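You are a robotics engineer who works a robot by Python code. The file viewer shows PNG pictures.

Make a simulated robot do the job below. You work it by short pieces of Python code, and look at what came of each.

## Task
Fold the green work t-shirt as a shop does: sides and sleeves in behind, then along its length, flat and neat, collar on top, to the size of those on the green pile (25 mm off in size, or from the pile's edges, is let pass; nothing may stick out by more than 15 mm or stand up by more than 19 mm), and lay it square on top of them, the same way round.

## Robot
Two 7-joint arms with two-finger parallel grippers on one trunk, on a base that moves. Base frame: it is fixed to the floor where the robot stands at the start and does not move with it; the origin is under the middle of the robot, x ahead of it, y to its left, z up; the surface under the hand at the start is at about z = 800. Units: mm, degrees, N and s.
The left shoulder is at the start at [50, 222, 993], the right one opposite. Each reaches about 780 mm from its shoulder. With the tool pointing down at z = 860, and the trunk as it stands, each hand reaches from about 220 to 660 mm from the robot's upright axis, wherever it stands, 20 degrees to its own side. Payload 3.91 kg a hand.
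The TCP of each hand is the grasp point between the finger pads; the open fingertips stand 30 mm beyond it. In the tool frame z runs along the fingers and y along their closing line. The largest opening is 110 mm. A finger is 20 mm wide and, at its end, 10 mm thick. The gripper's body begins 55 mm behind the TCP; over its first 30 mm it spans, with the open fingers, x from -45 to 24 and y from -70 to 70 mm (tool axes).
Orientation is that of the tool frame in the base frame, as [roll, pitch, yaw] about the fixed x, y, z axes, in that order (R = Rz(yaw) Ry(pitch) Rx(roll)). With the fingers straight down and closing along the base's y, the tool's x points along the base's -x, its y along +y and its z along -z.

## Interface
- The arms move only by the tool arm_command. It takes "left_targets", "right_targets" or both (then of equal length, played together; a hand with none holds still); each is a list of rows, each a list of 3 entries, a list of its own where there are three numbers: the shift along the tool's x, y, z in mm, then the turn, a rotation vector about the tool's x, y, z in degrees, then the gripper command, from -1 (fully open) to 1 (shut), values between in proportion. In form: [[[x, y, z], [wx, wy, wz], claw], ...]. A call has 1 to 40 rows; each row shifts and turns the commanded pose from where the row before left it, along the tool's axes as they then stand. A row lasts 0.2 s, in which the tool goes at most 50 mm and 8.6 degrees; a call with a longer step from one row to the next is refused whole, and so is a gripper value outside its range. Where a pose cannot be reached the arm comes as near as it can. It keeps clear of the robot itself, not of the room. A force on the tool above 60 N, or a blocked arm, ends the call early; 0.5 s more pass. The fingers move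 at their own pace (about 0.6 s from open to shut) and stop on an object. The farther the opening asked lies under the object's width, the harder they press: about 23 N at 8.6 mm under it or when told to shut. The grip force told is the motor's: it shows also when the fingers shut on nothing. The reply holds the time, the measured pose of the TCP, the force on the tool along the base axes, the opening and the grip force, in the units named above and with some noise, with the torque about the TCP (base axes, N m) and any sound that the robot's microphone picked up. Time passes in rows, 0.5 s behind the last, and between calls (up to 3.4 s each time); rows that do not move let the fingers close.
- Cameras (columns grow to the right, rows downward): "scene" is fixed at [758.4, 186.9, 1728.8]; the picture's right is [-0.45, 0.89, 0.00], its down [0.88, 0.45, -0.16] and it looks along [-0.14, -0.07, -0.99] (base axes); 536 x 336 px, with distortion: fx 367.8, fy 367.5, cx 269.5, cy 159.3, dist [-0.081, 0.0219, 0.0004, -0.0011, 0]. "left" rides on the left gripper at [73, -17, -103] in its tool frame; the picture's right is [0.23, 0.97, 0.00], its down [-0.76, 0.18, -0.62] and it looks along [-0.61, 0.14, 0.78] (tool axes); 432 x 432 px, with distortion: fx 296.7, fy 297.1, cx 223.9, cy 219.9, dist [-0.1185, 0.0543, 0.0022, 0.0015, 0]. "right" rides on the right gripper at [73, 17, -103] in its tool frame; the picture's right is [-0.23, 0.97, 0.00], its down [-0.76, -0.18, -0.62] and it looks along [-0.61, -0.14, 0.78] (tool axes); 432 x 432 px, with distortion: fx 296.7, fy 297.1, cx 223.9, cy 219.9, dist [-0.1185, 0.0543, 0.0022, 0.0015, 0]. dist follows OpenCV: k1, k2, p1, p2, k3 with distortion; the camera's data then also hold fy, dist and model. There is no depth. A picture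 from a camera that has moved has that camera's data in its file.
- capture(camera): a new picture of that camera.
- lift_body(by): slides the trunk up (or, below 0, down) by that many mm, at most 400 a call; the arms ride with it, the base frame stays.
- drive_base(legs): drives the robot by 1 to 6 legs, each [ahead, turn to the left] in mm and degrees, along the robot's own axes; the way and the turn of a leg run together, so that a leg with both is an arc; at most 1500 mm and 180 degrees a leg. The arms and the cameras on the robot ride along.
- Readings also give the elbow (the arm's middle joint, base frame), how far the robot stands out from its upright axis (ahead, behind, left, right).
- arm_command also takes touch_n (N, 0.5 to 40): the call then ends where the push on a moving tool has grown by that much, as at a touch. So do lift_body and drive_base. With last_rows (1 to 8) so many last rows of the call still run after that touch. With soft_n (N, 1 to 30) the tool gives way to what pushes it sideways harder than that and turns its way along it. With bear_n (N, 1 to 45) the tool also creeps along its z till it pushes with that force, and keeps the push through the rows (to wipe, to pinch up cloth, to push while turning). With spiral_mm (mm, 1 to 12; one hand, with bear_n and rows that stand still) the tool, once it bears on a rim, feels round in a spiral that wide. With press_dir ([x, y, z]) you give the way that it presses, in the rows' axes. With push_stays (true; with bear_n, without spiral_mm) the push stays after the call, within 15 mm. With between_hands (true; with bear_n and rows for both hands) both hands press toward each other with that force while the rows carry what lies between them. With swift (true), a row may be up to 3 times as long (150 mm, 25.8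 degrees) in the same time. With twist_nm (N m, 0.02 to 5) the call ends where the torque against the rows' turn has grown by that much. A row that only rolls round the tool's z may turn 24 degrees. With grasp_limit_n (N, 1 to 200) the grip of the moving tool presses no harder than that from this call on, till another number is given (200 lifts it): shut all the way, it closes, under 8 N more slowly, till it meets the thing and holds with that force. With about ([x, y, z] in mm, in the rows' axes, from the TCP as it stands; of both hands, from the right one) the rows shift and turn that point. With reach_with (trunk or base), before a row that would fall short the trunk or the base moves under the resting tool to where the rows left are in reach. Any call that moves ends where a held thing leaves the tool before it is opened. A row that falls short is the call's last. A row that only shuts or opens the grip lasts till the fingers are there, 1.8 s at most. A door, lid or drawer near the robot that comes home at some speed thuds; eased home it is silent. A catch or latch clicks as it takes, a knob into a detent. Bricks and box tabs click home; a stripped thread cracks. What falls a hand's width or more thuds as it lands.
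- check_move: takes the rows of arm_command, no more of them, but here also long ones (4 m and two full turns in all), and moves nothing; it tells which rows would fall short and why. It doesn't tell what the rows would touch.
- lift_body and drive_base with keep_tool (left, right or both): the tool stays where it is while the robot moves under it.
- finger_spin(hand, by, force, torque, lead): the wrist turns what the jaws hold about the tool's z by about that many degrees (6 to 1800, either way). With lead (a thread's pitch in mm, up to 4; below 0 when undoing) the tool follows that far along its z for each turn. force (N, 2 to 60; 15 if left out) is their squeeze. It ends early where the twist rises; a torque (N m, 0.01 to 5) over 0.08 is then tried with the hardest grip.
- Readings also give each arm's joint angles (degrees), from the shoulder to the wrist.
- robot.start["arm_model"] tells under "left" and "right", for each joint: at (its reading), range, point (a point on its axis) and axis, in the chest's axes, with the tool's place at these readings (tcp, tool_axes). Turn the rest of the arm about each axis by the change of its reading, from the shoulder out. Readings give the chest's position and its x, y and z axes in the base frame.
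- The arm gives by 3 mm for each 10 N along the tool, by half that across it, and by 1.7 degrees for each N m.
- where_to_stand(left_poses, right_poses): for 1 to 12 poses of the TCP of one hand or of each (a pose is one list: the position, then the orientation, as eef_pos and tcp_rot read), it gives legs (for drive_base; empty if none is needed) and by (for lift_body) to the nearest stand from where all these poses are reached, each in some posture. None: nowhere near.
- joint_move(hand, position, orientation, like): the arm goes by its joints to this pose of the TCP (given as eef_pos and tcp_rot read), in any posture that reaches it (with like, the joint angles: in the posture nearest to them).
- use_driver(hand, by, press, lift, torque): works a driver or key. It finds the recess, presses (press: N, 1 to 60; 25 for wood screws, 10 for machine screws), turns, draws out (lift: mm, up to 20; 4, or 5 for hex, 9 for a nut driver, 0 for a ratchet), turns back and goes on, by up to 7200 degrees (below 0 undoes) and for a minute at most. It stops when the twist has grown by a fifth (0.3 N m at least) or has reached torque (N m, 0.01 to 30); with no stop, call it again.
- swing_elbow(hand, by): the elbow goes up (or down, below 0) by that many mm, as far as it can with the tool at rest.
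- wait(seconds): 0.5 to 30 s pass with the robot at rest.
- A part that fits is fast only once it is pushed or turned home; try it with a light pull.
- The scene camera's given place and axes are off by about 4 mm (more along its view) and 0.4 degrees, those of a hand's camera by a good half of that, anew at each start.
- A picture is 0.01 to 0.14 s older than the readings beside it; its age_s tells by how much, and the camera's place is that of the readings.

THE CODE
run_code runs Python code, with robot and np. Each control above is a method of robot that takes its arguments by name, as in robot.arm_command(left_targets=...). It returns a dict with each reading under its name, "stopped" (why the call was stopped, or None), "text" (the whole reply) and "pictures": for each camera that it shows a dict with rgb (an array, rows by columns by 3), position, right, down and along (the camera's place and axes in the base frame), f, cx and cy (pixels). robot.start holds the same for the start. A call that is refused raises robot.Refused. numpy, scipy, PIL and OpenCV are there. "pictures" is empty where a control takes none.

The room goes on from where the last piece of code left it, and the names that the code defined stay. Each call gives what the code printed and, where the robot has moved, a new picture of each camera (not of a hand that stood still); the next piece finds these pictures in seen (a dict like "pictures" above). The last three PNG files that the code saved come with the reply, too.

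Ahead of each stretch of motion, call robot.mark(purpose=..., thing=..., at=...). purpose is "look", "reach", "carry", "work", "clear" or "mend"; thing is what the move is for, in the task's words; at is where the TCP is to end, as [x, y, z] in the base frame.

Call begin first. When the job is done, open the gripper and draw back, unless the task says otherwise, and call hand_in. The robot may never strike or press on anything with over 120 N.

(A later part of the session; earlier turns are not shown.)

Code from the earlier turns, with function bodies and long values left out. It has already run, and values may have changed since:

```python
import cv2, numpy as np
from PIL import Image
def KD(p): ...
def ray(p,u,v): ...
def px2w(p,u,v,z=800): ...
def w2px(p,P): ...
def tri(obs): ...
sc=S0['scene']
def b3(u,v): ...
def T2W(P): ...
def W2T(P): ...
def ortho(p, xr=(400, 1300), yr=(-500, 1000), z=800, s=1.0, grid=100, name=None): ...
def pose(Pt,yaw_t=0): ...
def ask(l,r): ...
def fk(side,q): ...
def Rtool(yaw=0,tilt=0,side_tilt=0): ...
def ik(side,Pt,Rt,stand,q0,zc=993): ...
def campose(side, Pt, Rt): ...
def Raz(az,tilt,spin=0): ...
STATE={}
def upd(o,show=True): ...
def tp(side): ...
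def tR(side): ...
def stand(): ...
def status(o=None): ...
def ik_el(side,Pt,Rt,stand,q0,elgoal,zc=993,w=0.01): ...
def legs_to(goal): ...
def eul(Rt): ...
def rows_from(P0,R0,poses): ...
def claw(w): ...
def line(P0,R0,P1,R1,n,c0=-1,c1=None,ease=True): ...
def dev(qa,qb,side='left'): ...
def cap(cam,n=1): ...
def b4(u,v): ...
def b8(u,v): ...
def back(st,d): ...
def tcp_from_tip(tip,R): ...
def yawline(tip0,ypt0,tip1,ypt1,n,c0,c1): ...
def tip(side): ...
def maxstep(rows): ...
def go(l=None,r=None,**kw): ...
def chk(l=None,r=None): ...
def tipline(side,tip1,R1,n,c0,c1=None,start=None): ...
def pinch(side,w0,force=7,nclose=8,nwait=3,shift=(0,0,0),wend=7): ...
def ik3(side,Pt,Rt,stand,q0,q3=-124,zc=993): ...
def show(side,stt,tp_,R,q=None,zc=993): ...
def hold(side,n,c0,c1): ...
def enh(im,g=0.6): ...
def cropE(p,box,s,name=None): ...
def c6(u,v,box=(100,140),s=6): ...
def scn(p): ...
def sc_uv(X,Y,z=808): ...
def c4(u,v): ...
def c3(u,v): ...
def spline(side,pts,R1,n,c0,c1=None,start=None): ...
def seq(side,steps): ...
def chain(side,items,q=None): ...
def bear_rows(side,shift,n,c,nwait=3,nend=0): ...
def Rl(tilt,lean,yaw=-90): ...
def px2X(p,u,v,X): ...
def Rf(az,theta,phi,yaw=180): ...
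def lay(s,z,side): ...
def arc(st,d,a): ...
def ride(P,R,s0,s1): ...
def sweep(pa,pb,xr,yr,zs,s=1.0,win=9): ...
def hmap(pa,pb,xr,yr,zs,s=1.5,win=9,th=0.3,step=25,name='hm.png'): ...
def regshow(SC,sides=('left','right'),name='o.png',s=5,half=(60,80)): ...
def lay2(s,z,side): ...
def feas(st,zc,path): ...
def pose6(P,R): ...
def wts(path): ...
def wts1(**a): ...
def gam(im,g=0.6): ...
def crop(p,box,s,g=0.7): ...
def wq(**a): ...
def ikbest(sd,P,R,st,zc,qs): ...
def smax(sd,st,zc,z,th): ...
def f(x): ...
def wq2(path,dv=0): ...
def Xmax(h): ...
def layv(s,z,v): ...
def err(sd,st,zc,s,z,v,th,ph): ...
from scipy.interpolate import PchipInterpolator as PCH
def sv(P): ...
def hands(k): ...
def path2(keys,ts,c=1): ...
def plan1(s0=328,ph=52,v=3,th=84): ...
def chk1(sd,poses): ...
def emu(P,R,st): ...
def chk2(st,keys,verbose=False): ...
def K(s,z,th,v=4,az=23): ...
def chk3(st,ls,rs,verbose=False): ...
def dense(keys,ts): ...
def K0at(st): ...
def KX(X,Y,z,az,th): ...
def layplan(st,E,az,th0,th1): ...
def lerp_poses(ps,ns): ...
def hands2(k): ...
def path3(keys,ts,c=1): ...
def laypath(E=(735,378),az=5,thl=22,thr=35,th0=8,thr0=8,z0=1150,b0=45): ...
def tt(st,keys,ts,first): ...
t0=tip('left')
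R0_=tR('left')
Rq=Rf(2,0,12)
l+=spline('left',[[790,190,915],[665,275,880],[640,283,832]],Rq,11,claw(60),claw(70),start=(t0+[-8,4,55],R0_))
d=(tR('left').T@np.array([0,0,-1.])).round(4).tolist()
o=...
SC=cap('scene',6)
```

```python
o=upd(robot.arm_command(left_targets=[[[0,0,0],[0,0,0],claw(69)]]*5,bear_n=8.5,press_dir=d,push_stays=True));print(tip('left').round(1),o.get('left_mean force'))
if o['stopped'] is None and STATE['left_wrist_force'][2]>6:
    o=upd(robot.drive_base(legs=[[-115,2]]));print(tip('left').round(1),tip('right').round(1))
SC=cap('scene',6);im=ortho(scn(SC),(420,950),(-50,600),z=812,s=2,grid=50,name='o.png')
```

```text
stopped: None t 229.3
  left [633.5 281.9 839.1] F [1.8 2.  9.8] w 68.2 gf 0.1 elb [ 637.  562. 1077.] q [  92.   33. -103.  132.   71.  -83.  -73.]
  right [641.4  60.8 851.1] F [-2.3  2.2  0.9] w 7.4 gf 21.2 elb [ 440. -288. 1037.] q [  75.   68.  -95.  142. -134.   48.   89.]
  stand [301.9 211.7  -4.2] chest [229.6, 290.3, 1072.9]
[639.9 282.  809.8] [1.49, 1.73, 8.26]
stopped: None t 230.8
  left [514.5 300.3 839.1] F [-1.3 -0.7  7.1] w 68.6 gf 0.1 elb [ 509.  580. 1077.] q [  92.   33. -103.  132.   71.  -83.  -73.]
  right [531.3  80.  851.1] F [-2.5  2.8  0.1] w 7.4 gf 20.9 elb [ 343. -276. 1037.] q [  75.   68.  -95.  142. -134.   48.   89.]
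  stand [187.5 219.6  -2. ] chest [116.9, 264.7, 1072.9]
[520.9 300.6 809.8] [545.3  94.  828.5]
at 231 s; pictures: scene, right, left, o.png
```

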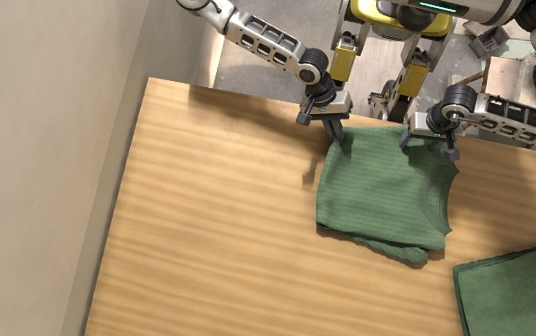

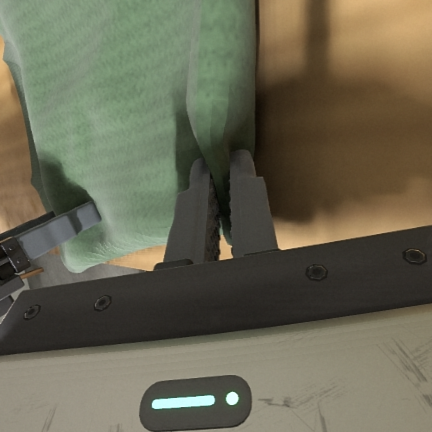

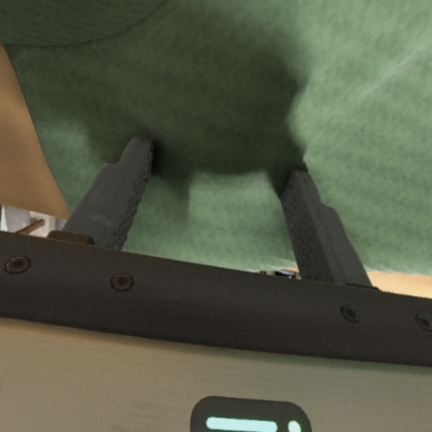

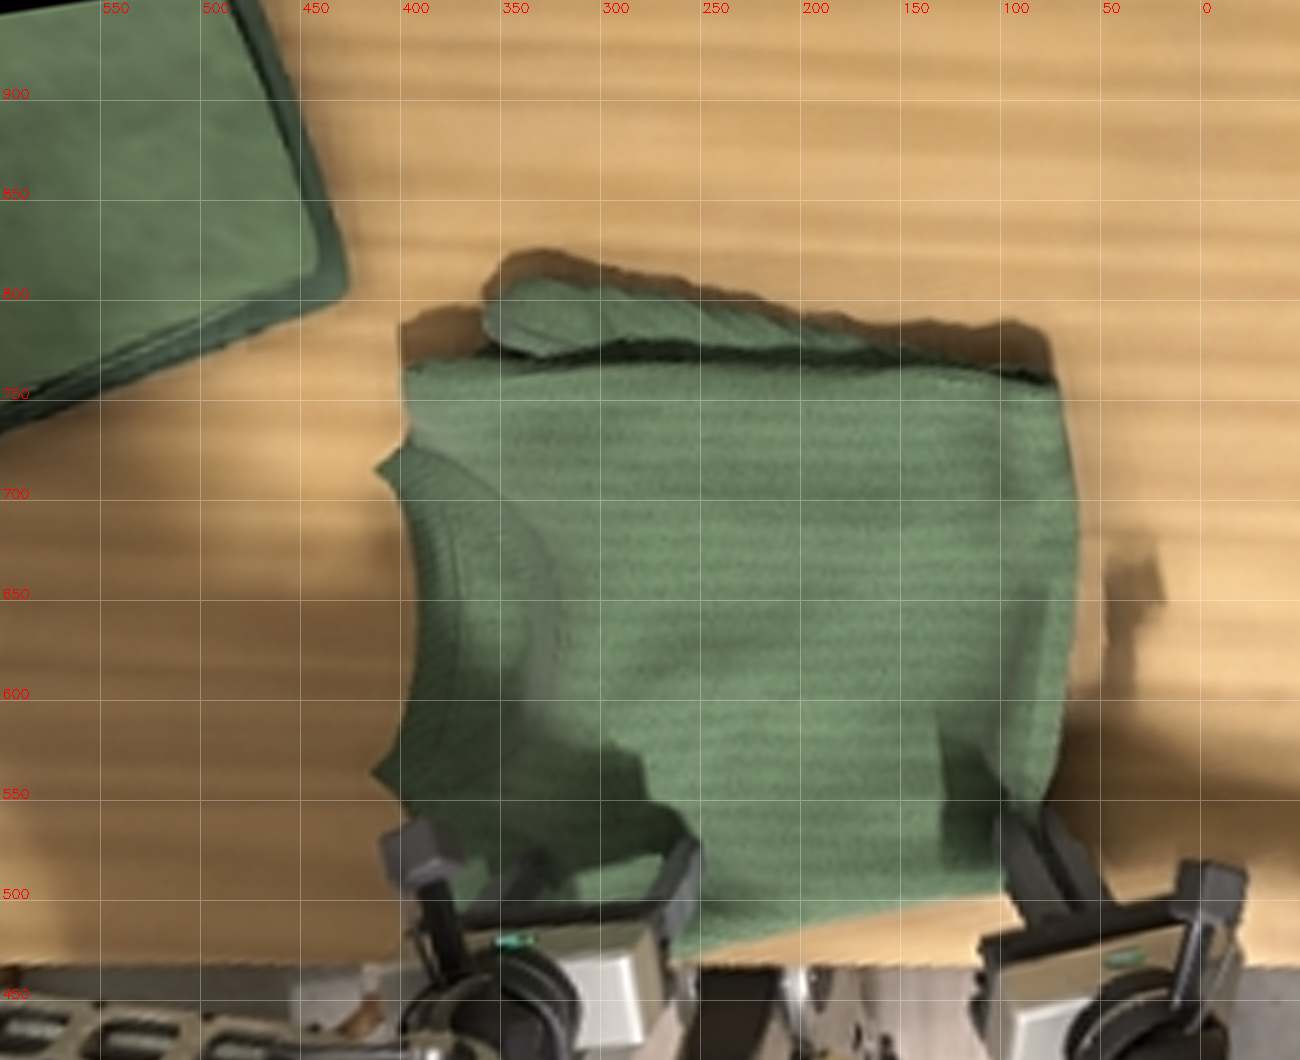

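```python
t0=tip('right');Rr0=tR('right');zt=Rr0[:,2]
tl=tip('left');Rl0=tR('left')
# poses that will stand above the shoulders once the base has turned to +14
stA=(187.5,219.6,14)
PL,RL=ride([742,385,905],Rf(3,0,30),stA,stand());PR,RR=ride([522,385,905],Rf(3,0,10),stA,stand());print(PL,PR)
r=seq('right',[(t0-zt*2,Rr0,2,36),(t0-zt*45+[0,-6,8],Rr0,2,36)])
r+=spline('right',[[535,150,900],PR],RR,9,claw(36),claw(30),start=(t0-zt*45+[0,-6,8],Rr0))
l=spline('left',[tl+[10,0,50],[660,275,915],PL],RL,10,claw(69),claw(30));l+=[l[-1]]*3
if chk(l,r):
    robot.mark(purpose='mend',thing='green t-shirt, shoulders, to open the collar half',at=T2W([517,385,935]).round().tolist())
    go(l,r)
    SC=cap('scene',6);L6=cap('left',4);R6=cap('right',4)
    im=ortho(scn(SC),(420,950),(-50,600),z=812,s=2,grid=50,name='o.png')
    Image.fromarray(np.hstack([enh(L6['rgb']),enh(R6['rgb'])])).resize((1728,864),Image.LANCZOS).save('h.png')
```

```text
[766.12337802 225.75692538 905.        ] [554.64580491 286.39714366 905.        ]
L (np.float64(40.4), np.float64(2.92))
R (np.float64(32.2), np.float64(4.94))
right hand would fall short: row 3, 4 (row 3: joint 4 at its end (1 is at the shoulder); short by 13.0 mm and 0.0 degrees; the last pose is in reach with the trunk moved by -100.0 mm; with reach_with the robot looks for a place from which the rows are in reach)
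at 231 s; pictures: scene
```

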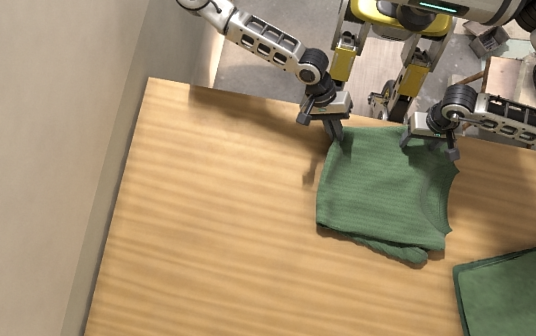

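```python
R1_=Rf(4,20,20);R2_=Rf(4,8,10)
r=seq('right',[(t0+[0,-4,1],Rr0,2,36),(t0+[-10,-20,22],R1_,2,36),(t0+[-5,-10,62],R2_,2,36)])
r+=spline('right',[[545,180,905],PR],RR,7,claw(36),claw(30),start=(t0+[-5,-10,62],R2_))
if chk(l,r):
    robot.mark(purpose='mend',thing='green t-shirt, shoulders, to open the collar half',at=T2W([517,385,935]).round().tolist())
    go(l,r)
    SC=cap('scene',6);L6=cap('left',4);R6=cap('right',4)
    im=ortho(scn(SC),(420,950),(-50,600),z=812,s=2,grid=50,name='o.png')
    Image.fromarray(np.hstack([enh(L6['rgb']),enh(R6['rgb'])])).resize((1728,864),Image.LANCZOS).save('h.png')
```

```text
L (np.float64(40.4), np.float64(2.92))
R (np.float64(35.7), np.float64(7.8))
every row is in reach
stopped: None t 234.3
  left [751.7 229.4 930.8] F [2.4 1.1 2. ] w 29.6 gf 0.1 elb [ 532.  510. 1106.] q [  97.   19.  -96.   85.   71.  -71. -120.]
  right [549.6 287.5 934.4] F [ 0.1 -1.1  0.1] w 29.6 gf 0.1 elb [ 522.    7. 1129.] q [101.   0. -91.  97. -89.  91. 108.]
  stand [187.2 219.6  -2. ] chest [117.3, 264.6, 1072.4]
at 234 s; pictures: scene, right, left, o.png, h.png
```

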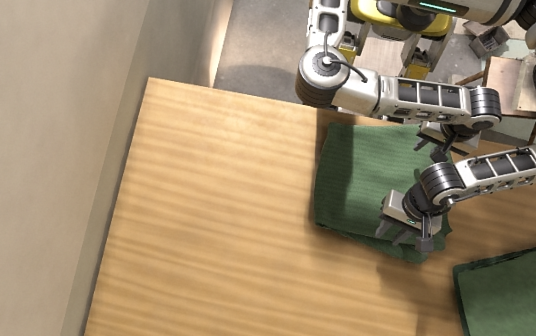

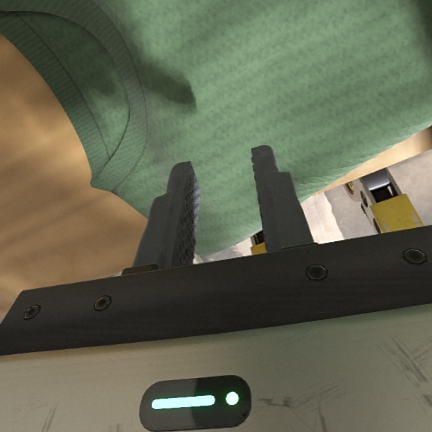

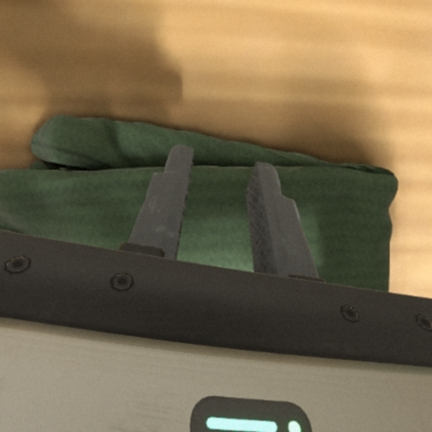

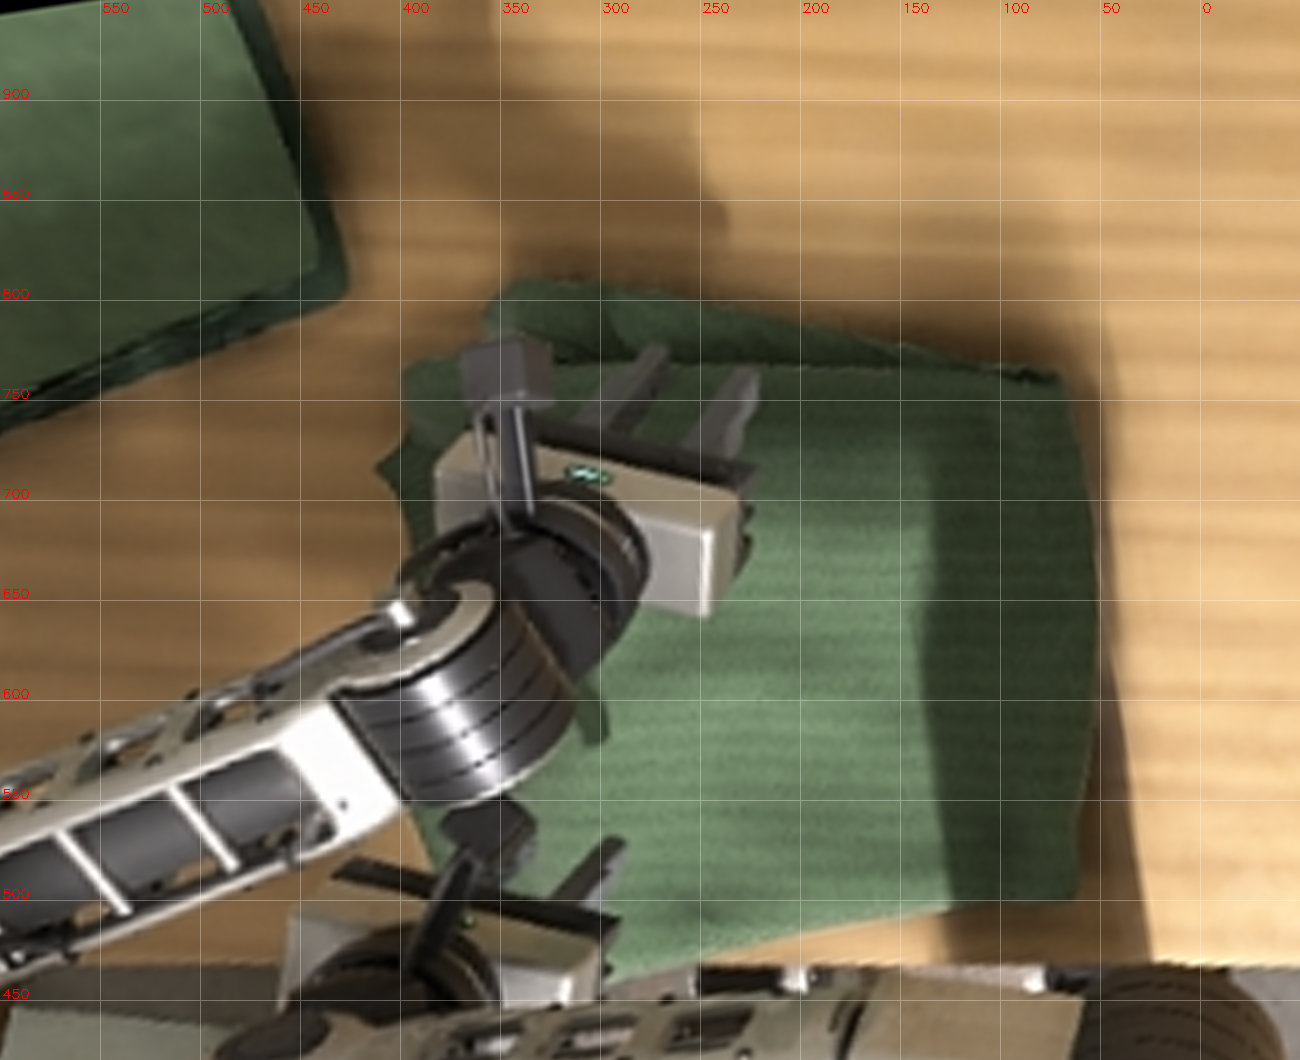

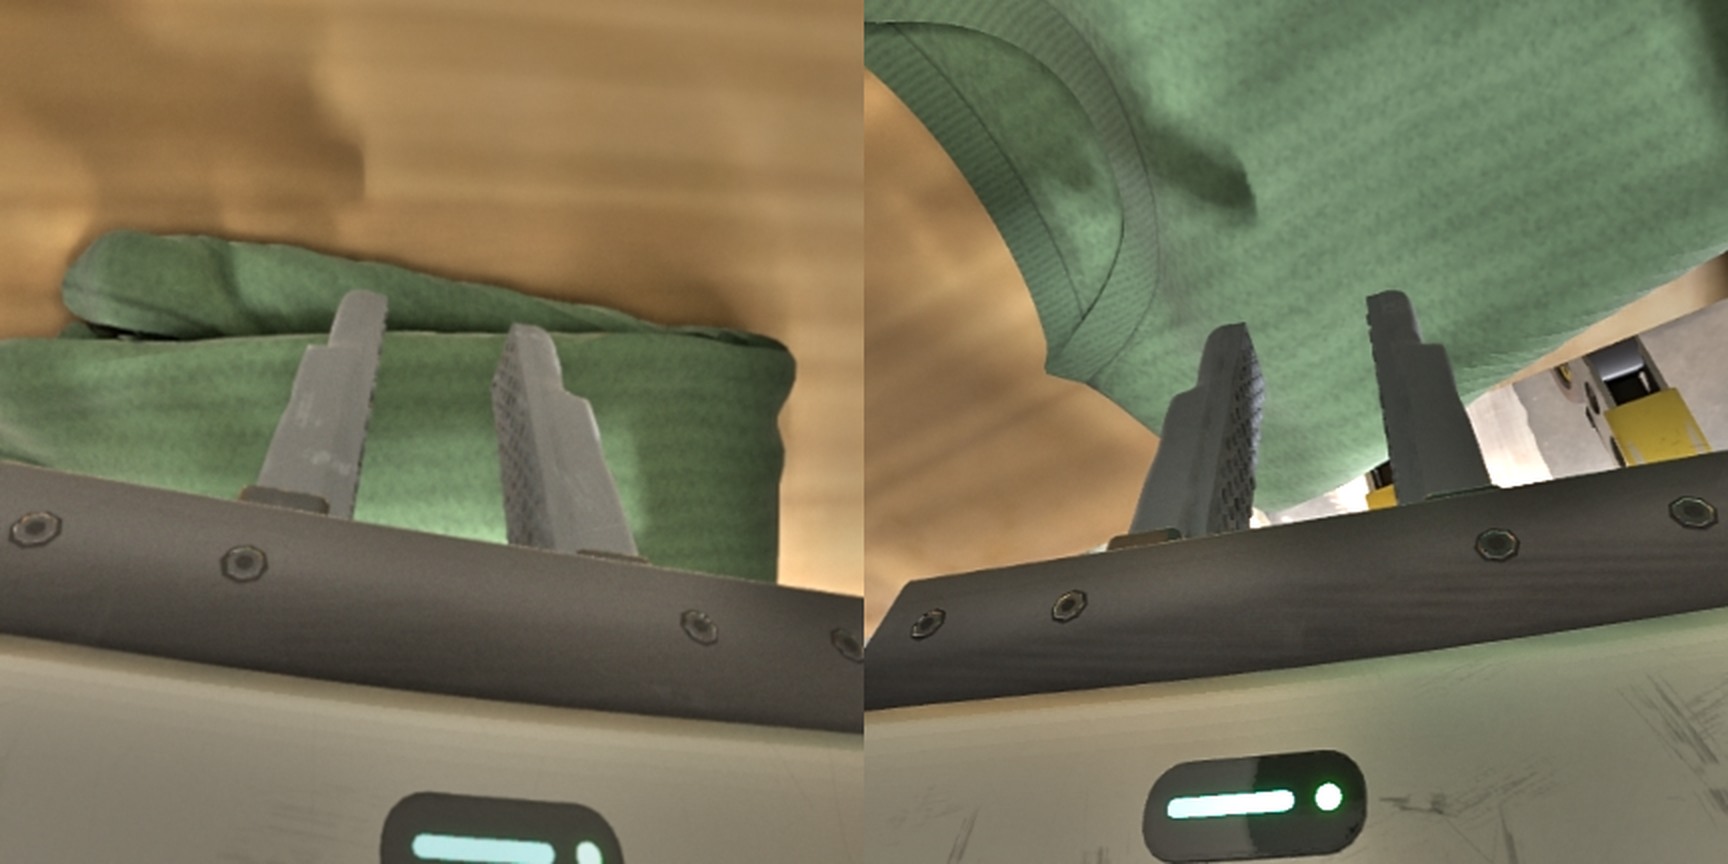

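```python
o=upd(robot.drive_base(legs=[[0,15.5]]));print(tip('left').round(1),tip('right').round(1))
SC=cap('scene',6);L7=cap('left',6);R7=cap('right',6)
a=ortho(L7,(620,860),(280,480),z=812,s=4,grid=20);b=ortho(R7,(420,660),(280,480),z=810,s=4,grid=20)
Image.fromarray(np.hstack([gam(a,.75),gam(b,.75)])).save('h.png')
Image.fromarray(np.hstack([enh(L7['rgb']),enh(R7['rgb'])])).resize((1728,864),Image.LANCZOS).save('h2.png')
im=ortho(scn(SC),(420,950),(-50,600),z=812,s=2,grid=50,name='o.png')
```

```text
stopped: None t 235.8
  left [727.  385.7 930.8] F [2.2 1.2 2.3] w 29.6 gf 0.0 elb [ 438.  595. 1106.] q [  97.   19.  -96.   86.   71.  -71. -120.]
  right [516.9 385.8 934.8] F [-0.7  0.5  1.6] w 29.6 gf 0.1 elb [ 568.  108. 1129.] q [101.   0. -91.  97. -89.  91. 108.]
  stand [185.6 222.6  14. ] chest [117.1, 264.9, 1072.4]
[742.  386.5 904.8] [522.1 386.  905.3]
at 236 s; pictures: scene, right, left, h.png, h2.png, o.png
```

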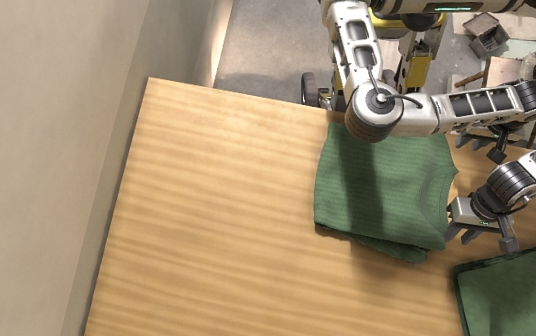

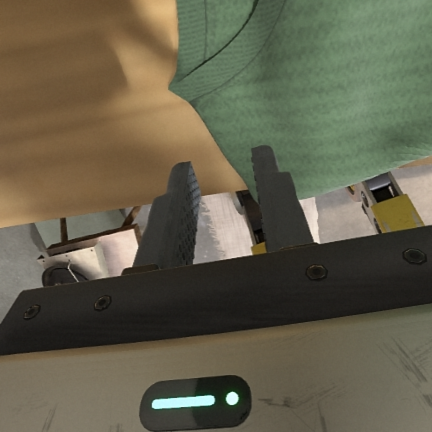

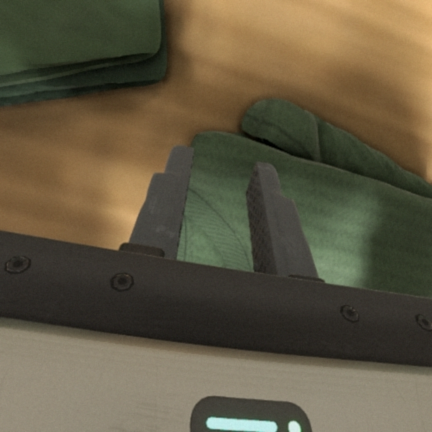

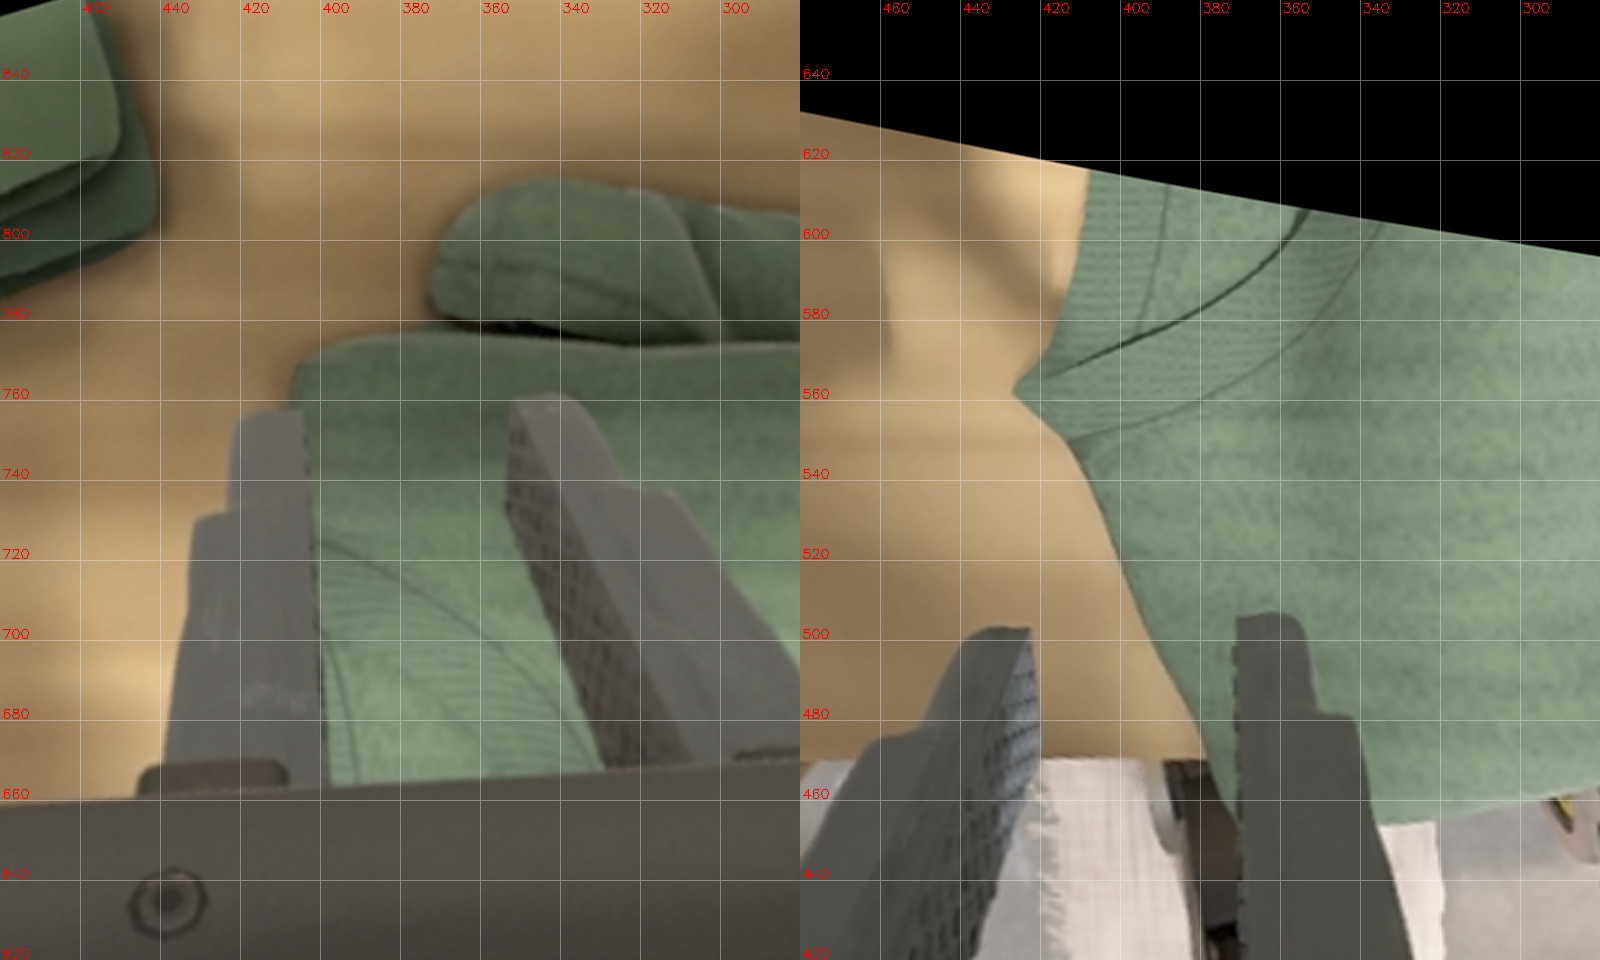

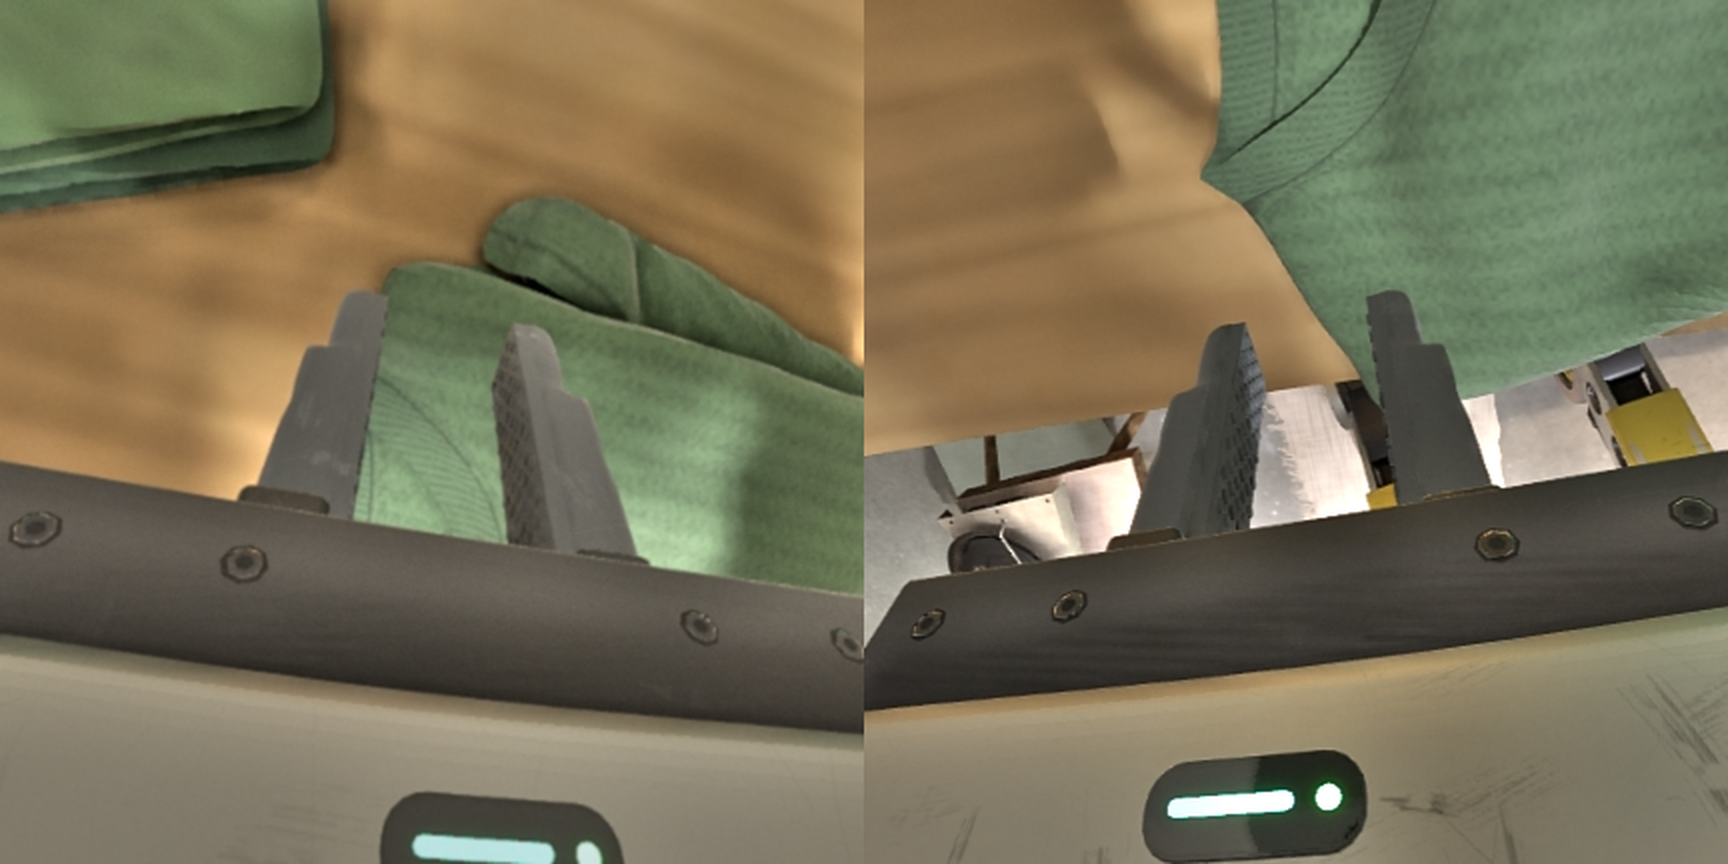

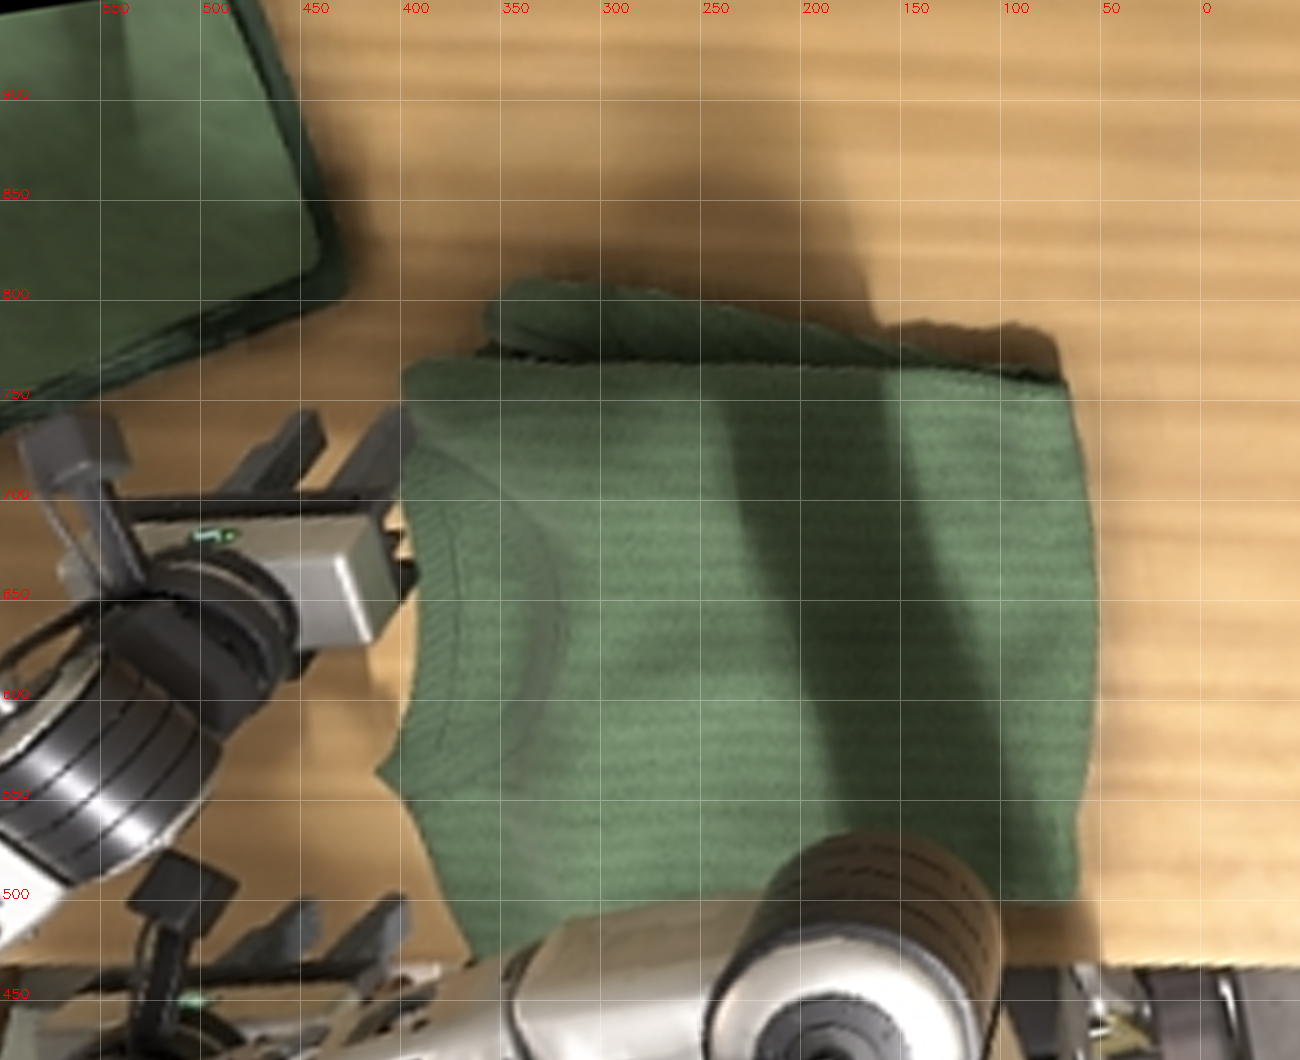

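```python
OFF=np.array([-8.,2,0])
RL=Rf(3,-3,30);RR=Rf(3,-3,12)
l=spline('left',[[752,396,860],[760,399,812]],RL,5,claw(30),claw(32));r=spline('right',[[524,391,860],[526,393,808]],RR,5,claw(30),claw(35))
if chk(l,r):
    robot.mark(purpose='mend',thing='green t-shirt, shoulders, to open the collar half',at=T2W([520,393,835]).round().tolist())
    go(l,r)
    def pinchLR(wl,wr,shl,shr,force=7,nclose=7,nwait=5,wend=5):
        d=tR('left').T@np.array([0,0,-1.])+tR('right').T@np.array([0,0,-1.]);d/=np.linalg.norm(d);a={}
        for sd,w0,sh in(('left',wl,shl),('right',wr,shr)):
            s=tR(sd).T@np.array(sh,float);rows=[[[0,0,0],[0,0,0],claw(w0)] for _ in range(nwait)];wp=w0
            for i in range(nclose):
                w=w0*(1-(i+1)/nclose);f=(max(wp,wend)-max(w,wend))/(w0-wend);wp=w
                rows.append([(s*f).round(3).tolist(),[0,0,0],claw(w)])
            a[sd+'_targets']=rows+[[[0,0,0],[0,0,0],1]]*2
        o=upd(robot.arm_command(**a,bear_n=force,press_dir=d.round(4).tolist()));print(tip('left').round(1),tip('right').round(1));return o
    La=cap('left',3);Ra=cap('right',3)
    Image.fromarray(np.hstack([enh(La['rgb']),enh(Ra['rgb'])])).resize((1728,864),Image.LANCZOS).save('h.png')
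```

```text
L (np.float64(22.8), np.float64(0.69))
R (np.float64(23.3), np.float64(0.84))
every row is in reach
stopped: None t 237.8
  left [744.8 399.6 838. ] F [1.2 0.8 1.2] w 32.8 gf 0.1 elb [ 439.  595. 1052.] q [  87.   19.  -98.   79.   64.  -60. -121.]
  right [519.7 393.7 837.6] F [0.5 0.3 2.6] w 35.5 gf 0.1 elb [ 565.  132. 1082.] q [  93.   -4. -102.   94.  -99.   85.  110.]
  stand [185.6 222.6  14.1] chest [117.2, 264.8, 1072.4]
at 238 s; pictures: scene, right, left, h.png
```

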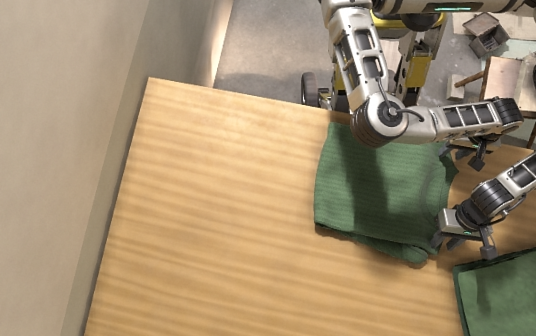

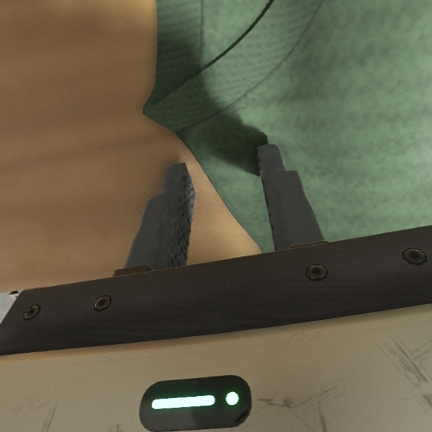

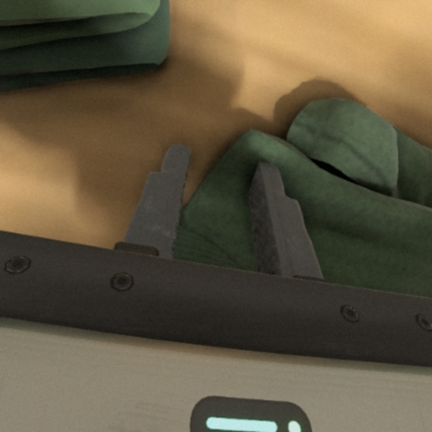

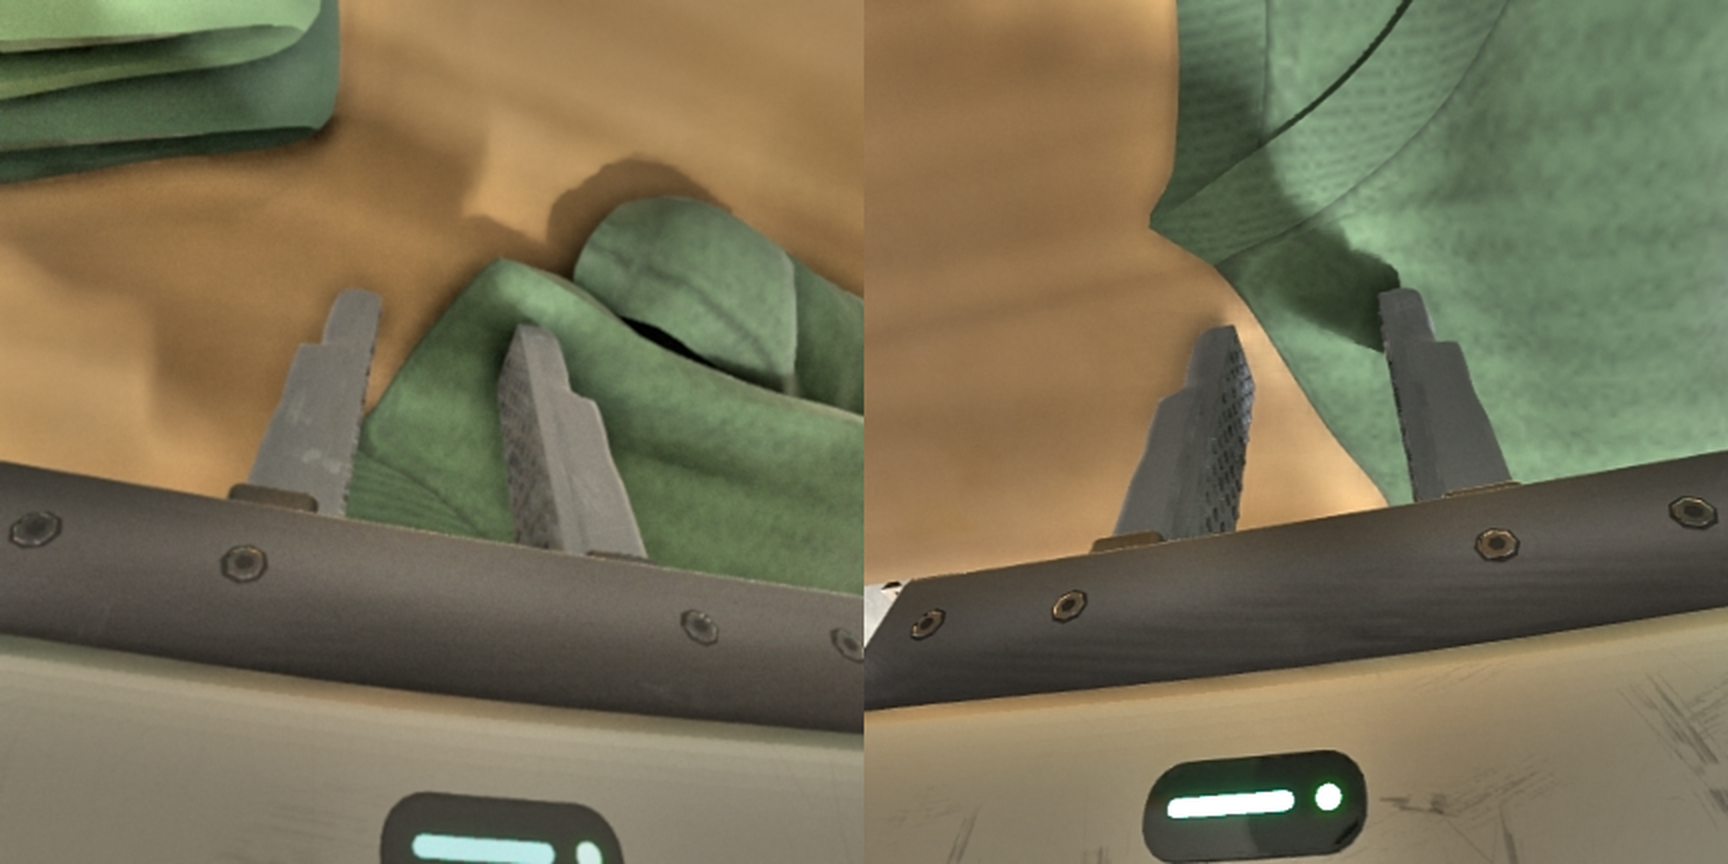

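```python
La=cap('left',8);Ra=cap('right',8)
def fingers(im,sd,xr,yr,s,col=(255,0,0)):
    t=tip(sd);R=tR(sd);w=STATE[sd+'_width']
    for sg in(-1,1):
        cs=[t+R[:,0]*a+R[:,1]*sg*(w/2+b) for a,b in((10,0),(10,10),(-10,10),(-10,0))]
        cv2.polylines(im,[np.array([[(yr[1]-c[1])*s,(xr[1]-c[0])*s] for c in cs]).round().astype(np.int32)],True,col,1)
    return im
xr=(700,830);yr=(320,450);a=fingers(gam(ortho(La,xr,yr,z=808,s=6,grid=10),.7),'left',xr,yr,6)
xr=(460,590);b=fingers(gam(ortho(Ra,xr,yr,z=804,s=6,grid=10),.7),'right',xr,yr,6)
Image.fromarray(np.hstack([a,b])).save('h.png')
```

```text
at 238 s; pictures: h.png
```

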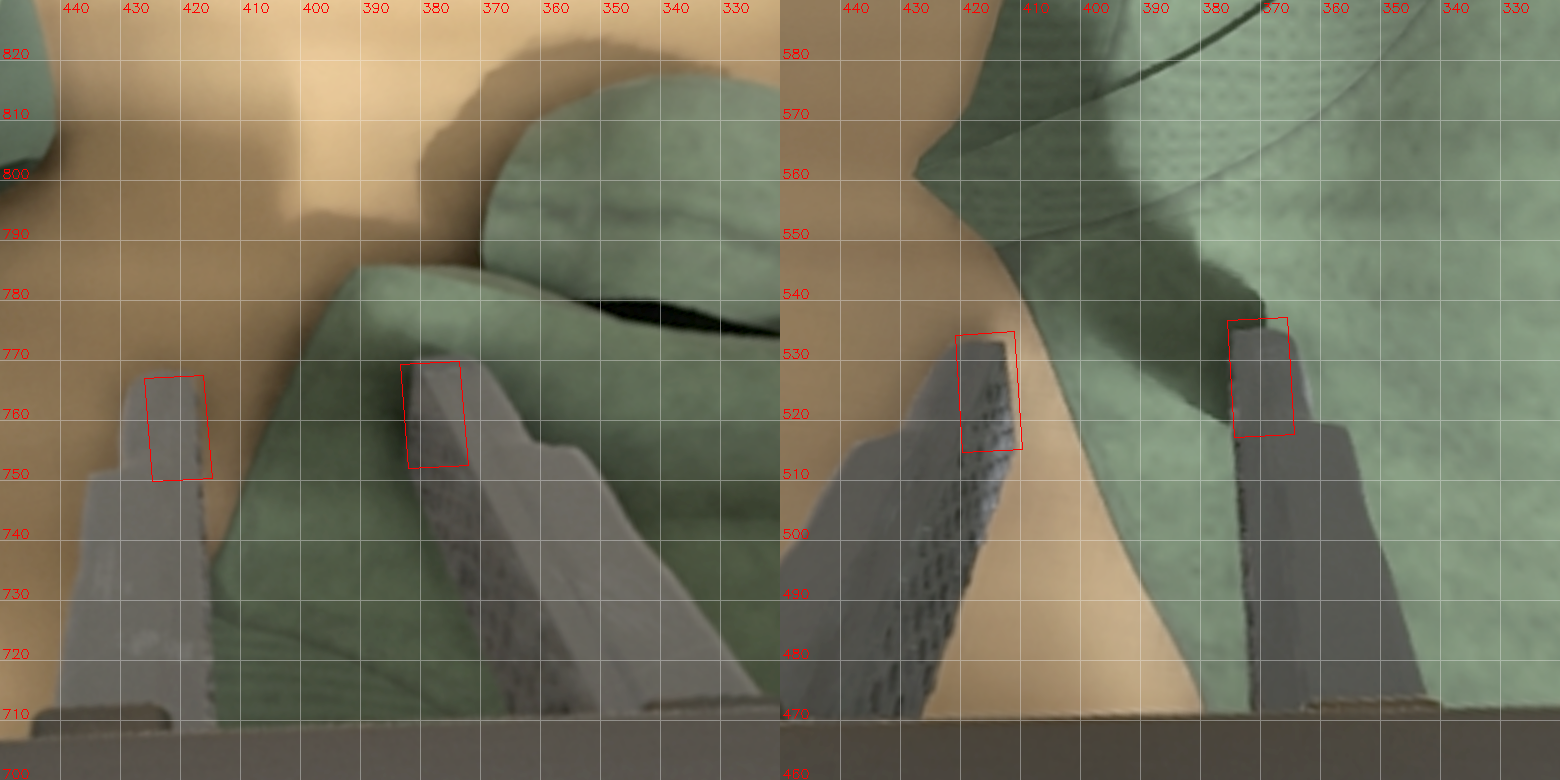

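```python
o=pinchLR(33,35,(0,-11,0),(0,-12,0))
La=cap('left',3);Ra=cap('right',3)
Image.fromarray(np.hstack([enh(La['rgb']),enh(Ra['rgb'])])).resize((1728,864),Image.LANCZOS).save('h.png')
```

```text
stopped: None t 246.2
  left [746.1 388.9 832.8] F [1.2 0.5 7.2] w 2.0 gf 22.7 elb [ 444.  588. 1048.] q [  86.   17.  -98.   78.   64.  -60. -120.]
  right [518.2 382.9 833.5] F [-1.7  1.9  7.4] w 5.5 gf 2.9 elb [ 569.  123. 1081.] q [  92.   -3. -102.   96. -100.   84.  111.]
  stand [185.6 222.6  14.1] chest [116.6, 264.5, 1072.4]
[761.3 388.3 806.9] [524.7 381.8 804.2]
at 246 s; pictures: scene, right, left, h.png
```

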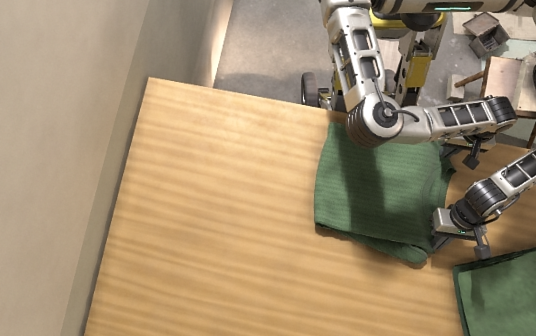

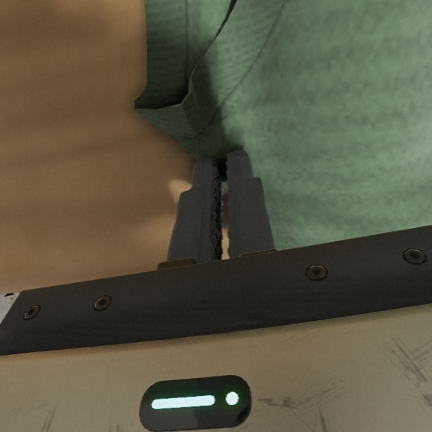

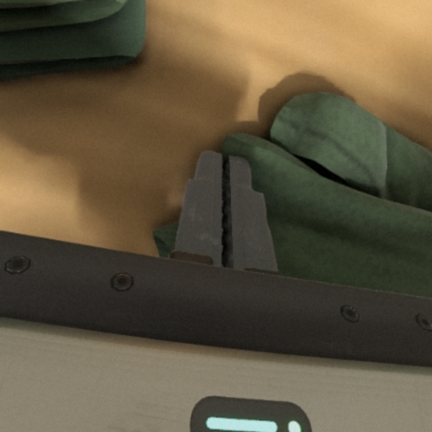

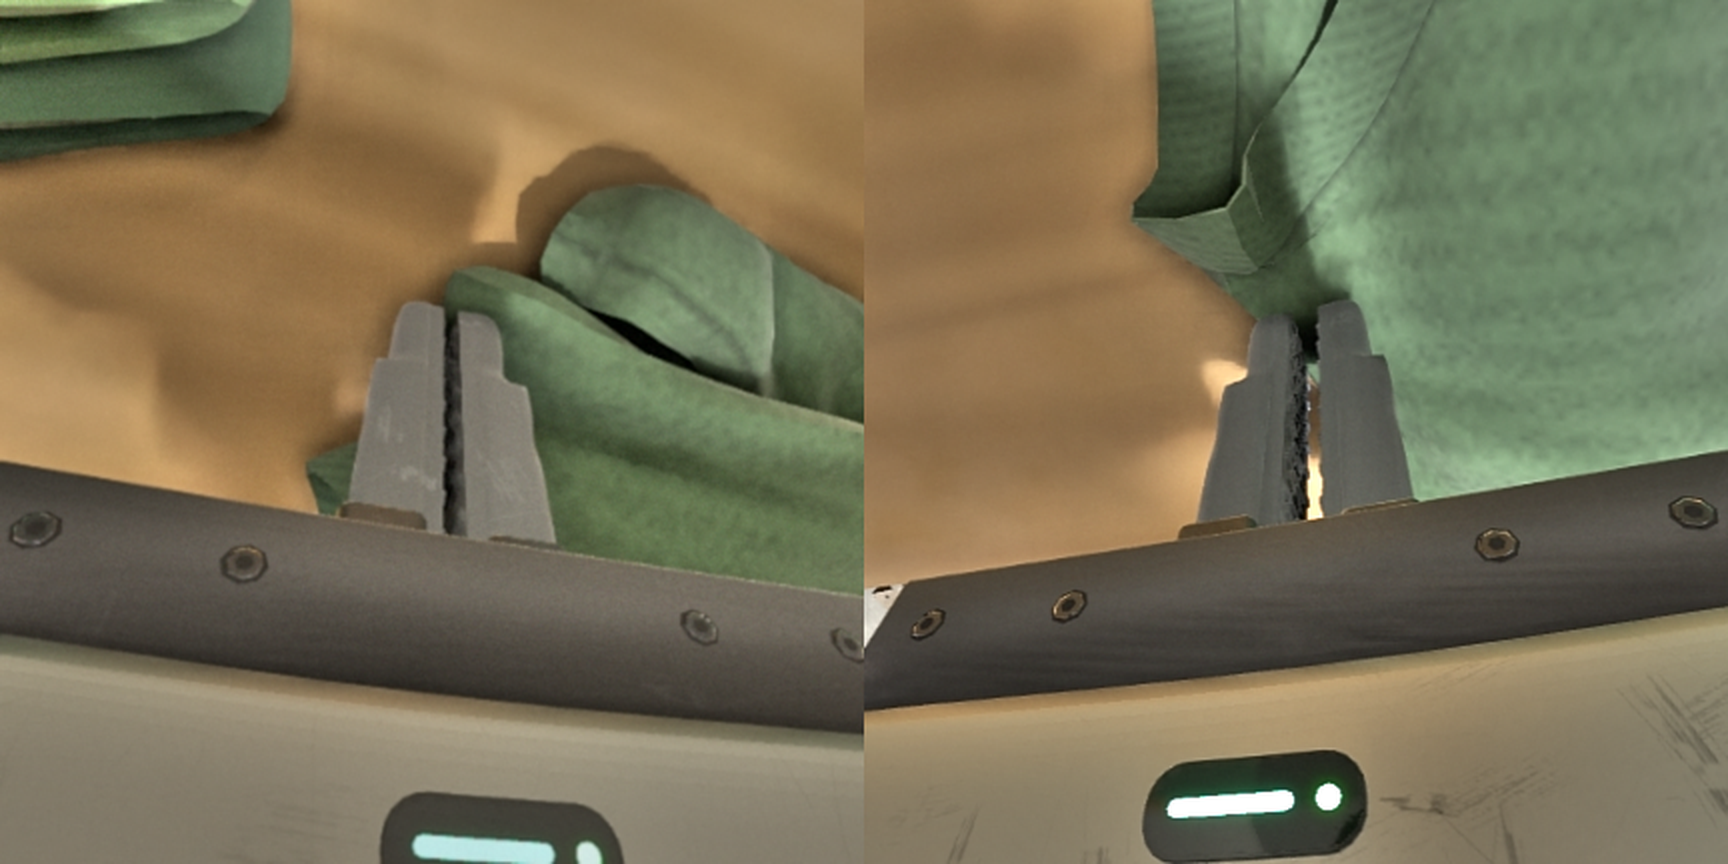

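```python
def openpath(keys,ts,xl=761,xr=524.5,dy=6.5,phl=30,phr=12,az=3,c=1):
    f=PCH(ts,np.array(keys,float));ls=[];rs=[]
    for t in range(1,ts[-1]+1):
        Y,z,thl,thr=f(t);ls.append((np.array([xl,Y+dy/2,z+1]),Rf(az,thl,phl)));rs.append((np.array([xr,Y-dy/2,z-1]),Rf(az,thr,phr)))
    return ls,rs
def P_(ps,c=1): return [(tcp_from_tip(p,R),R,c) for p,R in ps]
ls,rs=openpath([(385,805.5,-3,-3),(378,822,-4,-4),(325,880,-10,-6)],[0,2,6])
if chk(P_(ls),P_(rs)):
    robot.mark(purpose='mend',thing='green t-shirt, open the collar half',at=T2W([518,-235,855]).round().tolist())
    go(P_(ls),P_(rs))
    La=cap('left',3);Ra=cap('right',3);SC=cap('scene',4)
    Image.fromarray(np.hstack([enh(La['rgb']),enh(Ra['rgb'])])).resize((1728,864),Image.LANCZOS).save('h.png')
    cropE(SC,(300,90,536,290),6,'s.png')
```

```text
L (np.float64(24.8), np.float64(2.02))
R (np.float64(25.3), np.float64(0.76))
every row is in reach
stopped: stopped in row 3 (right hand): the held thing left the tool; the commanded pose is now the measured one t 247.2
  left [745.6 375.8 854.7] F [ 0.5 -0.2 -1. ] w 2.0 gf 22.5 elb [ 446.  584. 1057.] q [  87.   17.  -96.   79.   66.  -62. -121.]
  right [519.  369.4 857.6] F [-1.5 -0.7  0.6] w 0.0 gf 17.7 elb [ 571.  113. 1095.] q [  95.   -1. -100.   99.  -96.   88.  111.]
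  stand [185.6 222.6  14.1] chest [117.1, 264.8, 1072.3]
at 247 s; pictures: scene, right, left, h.png, s.png
```

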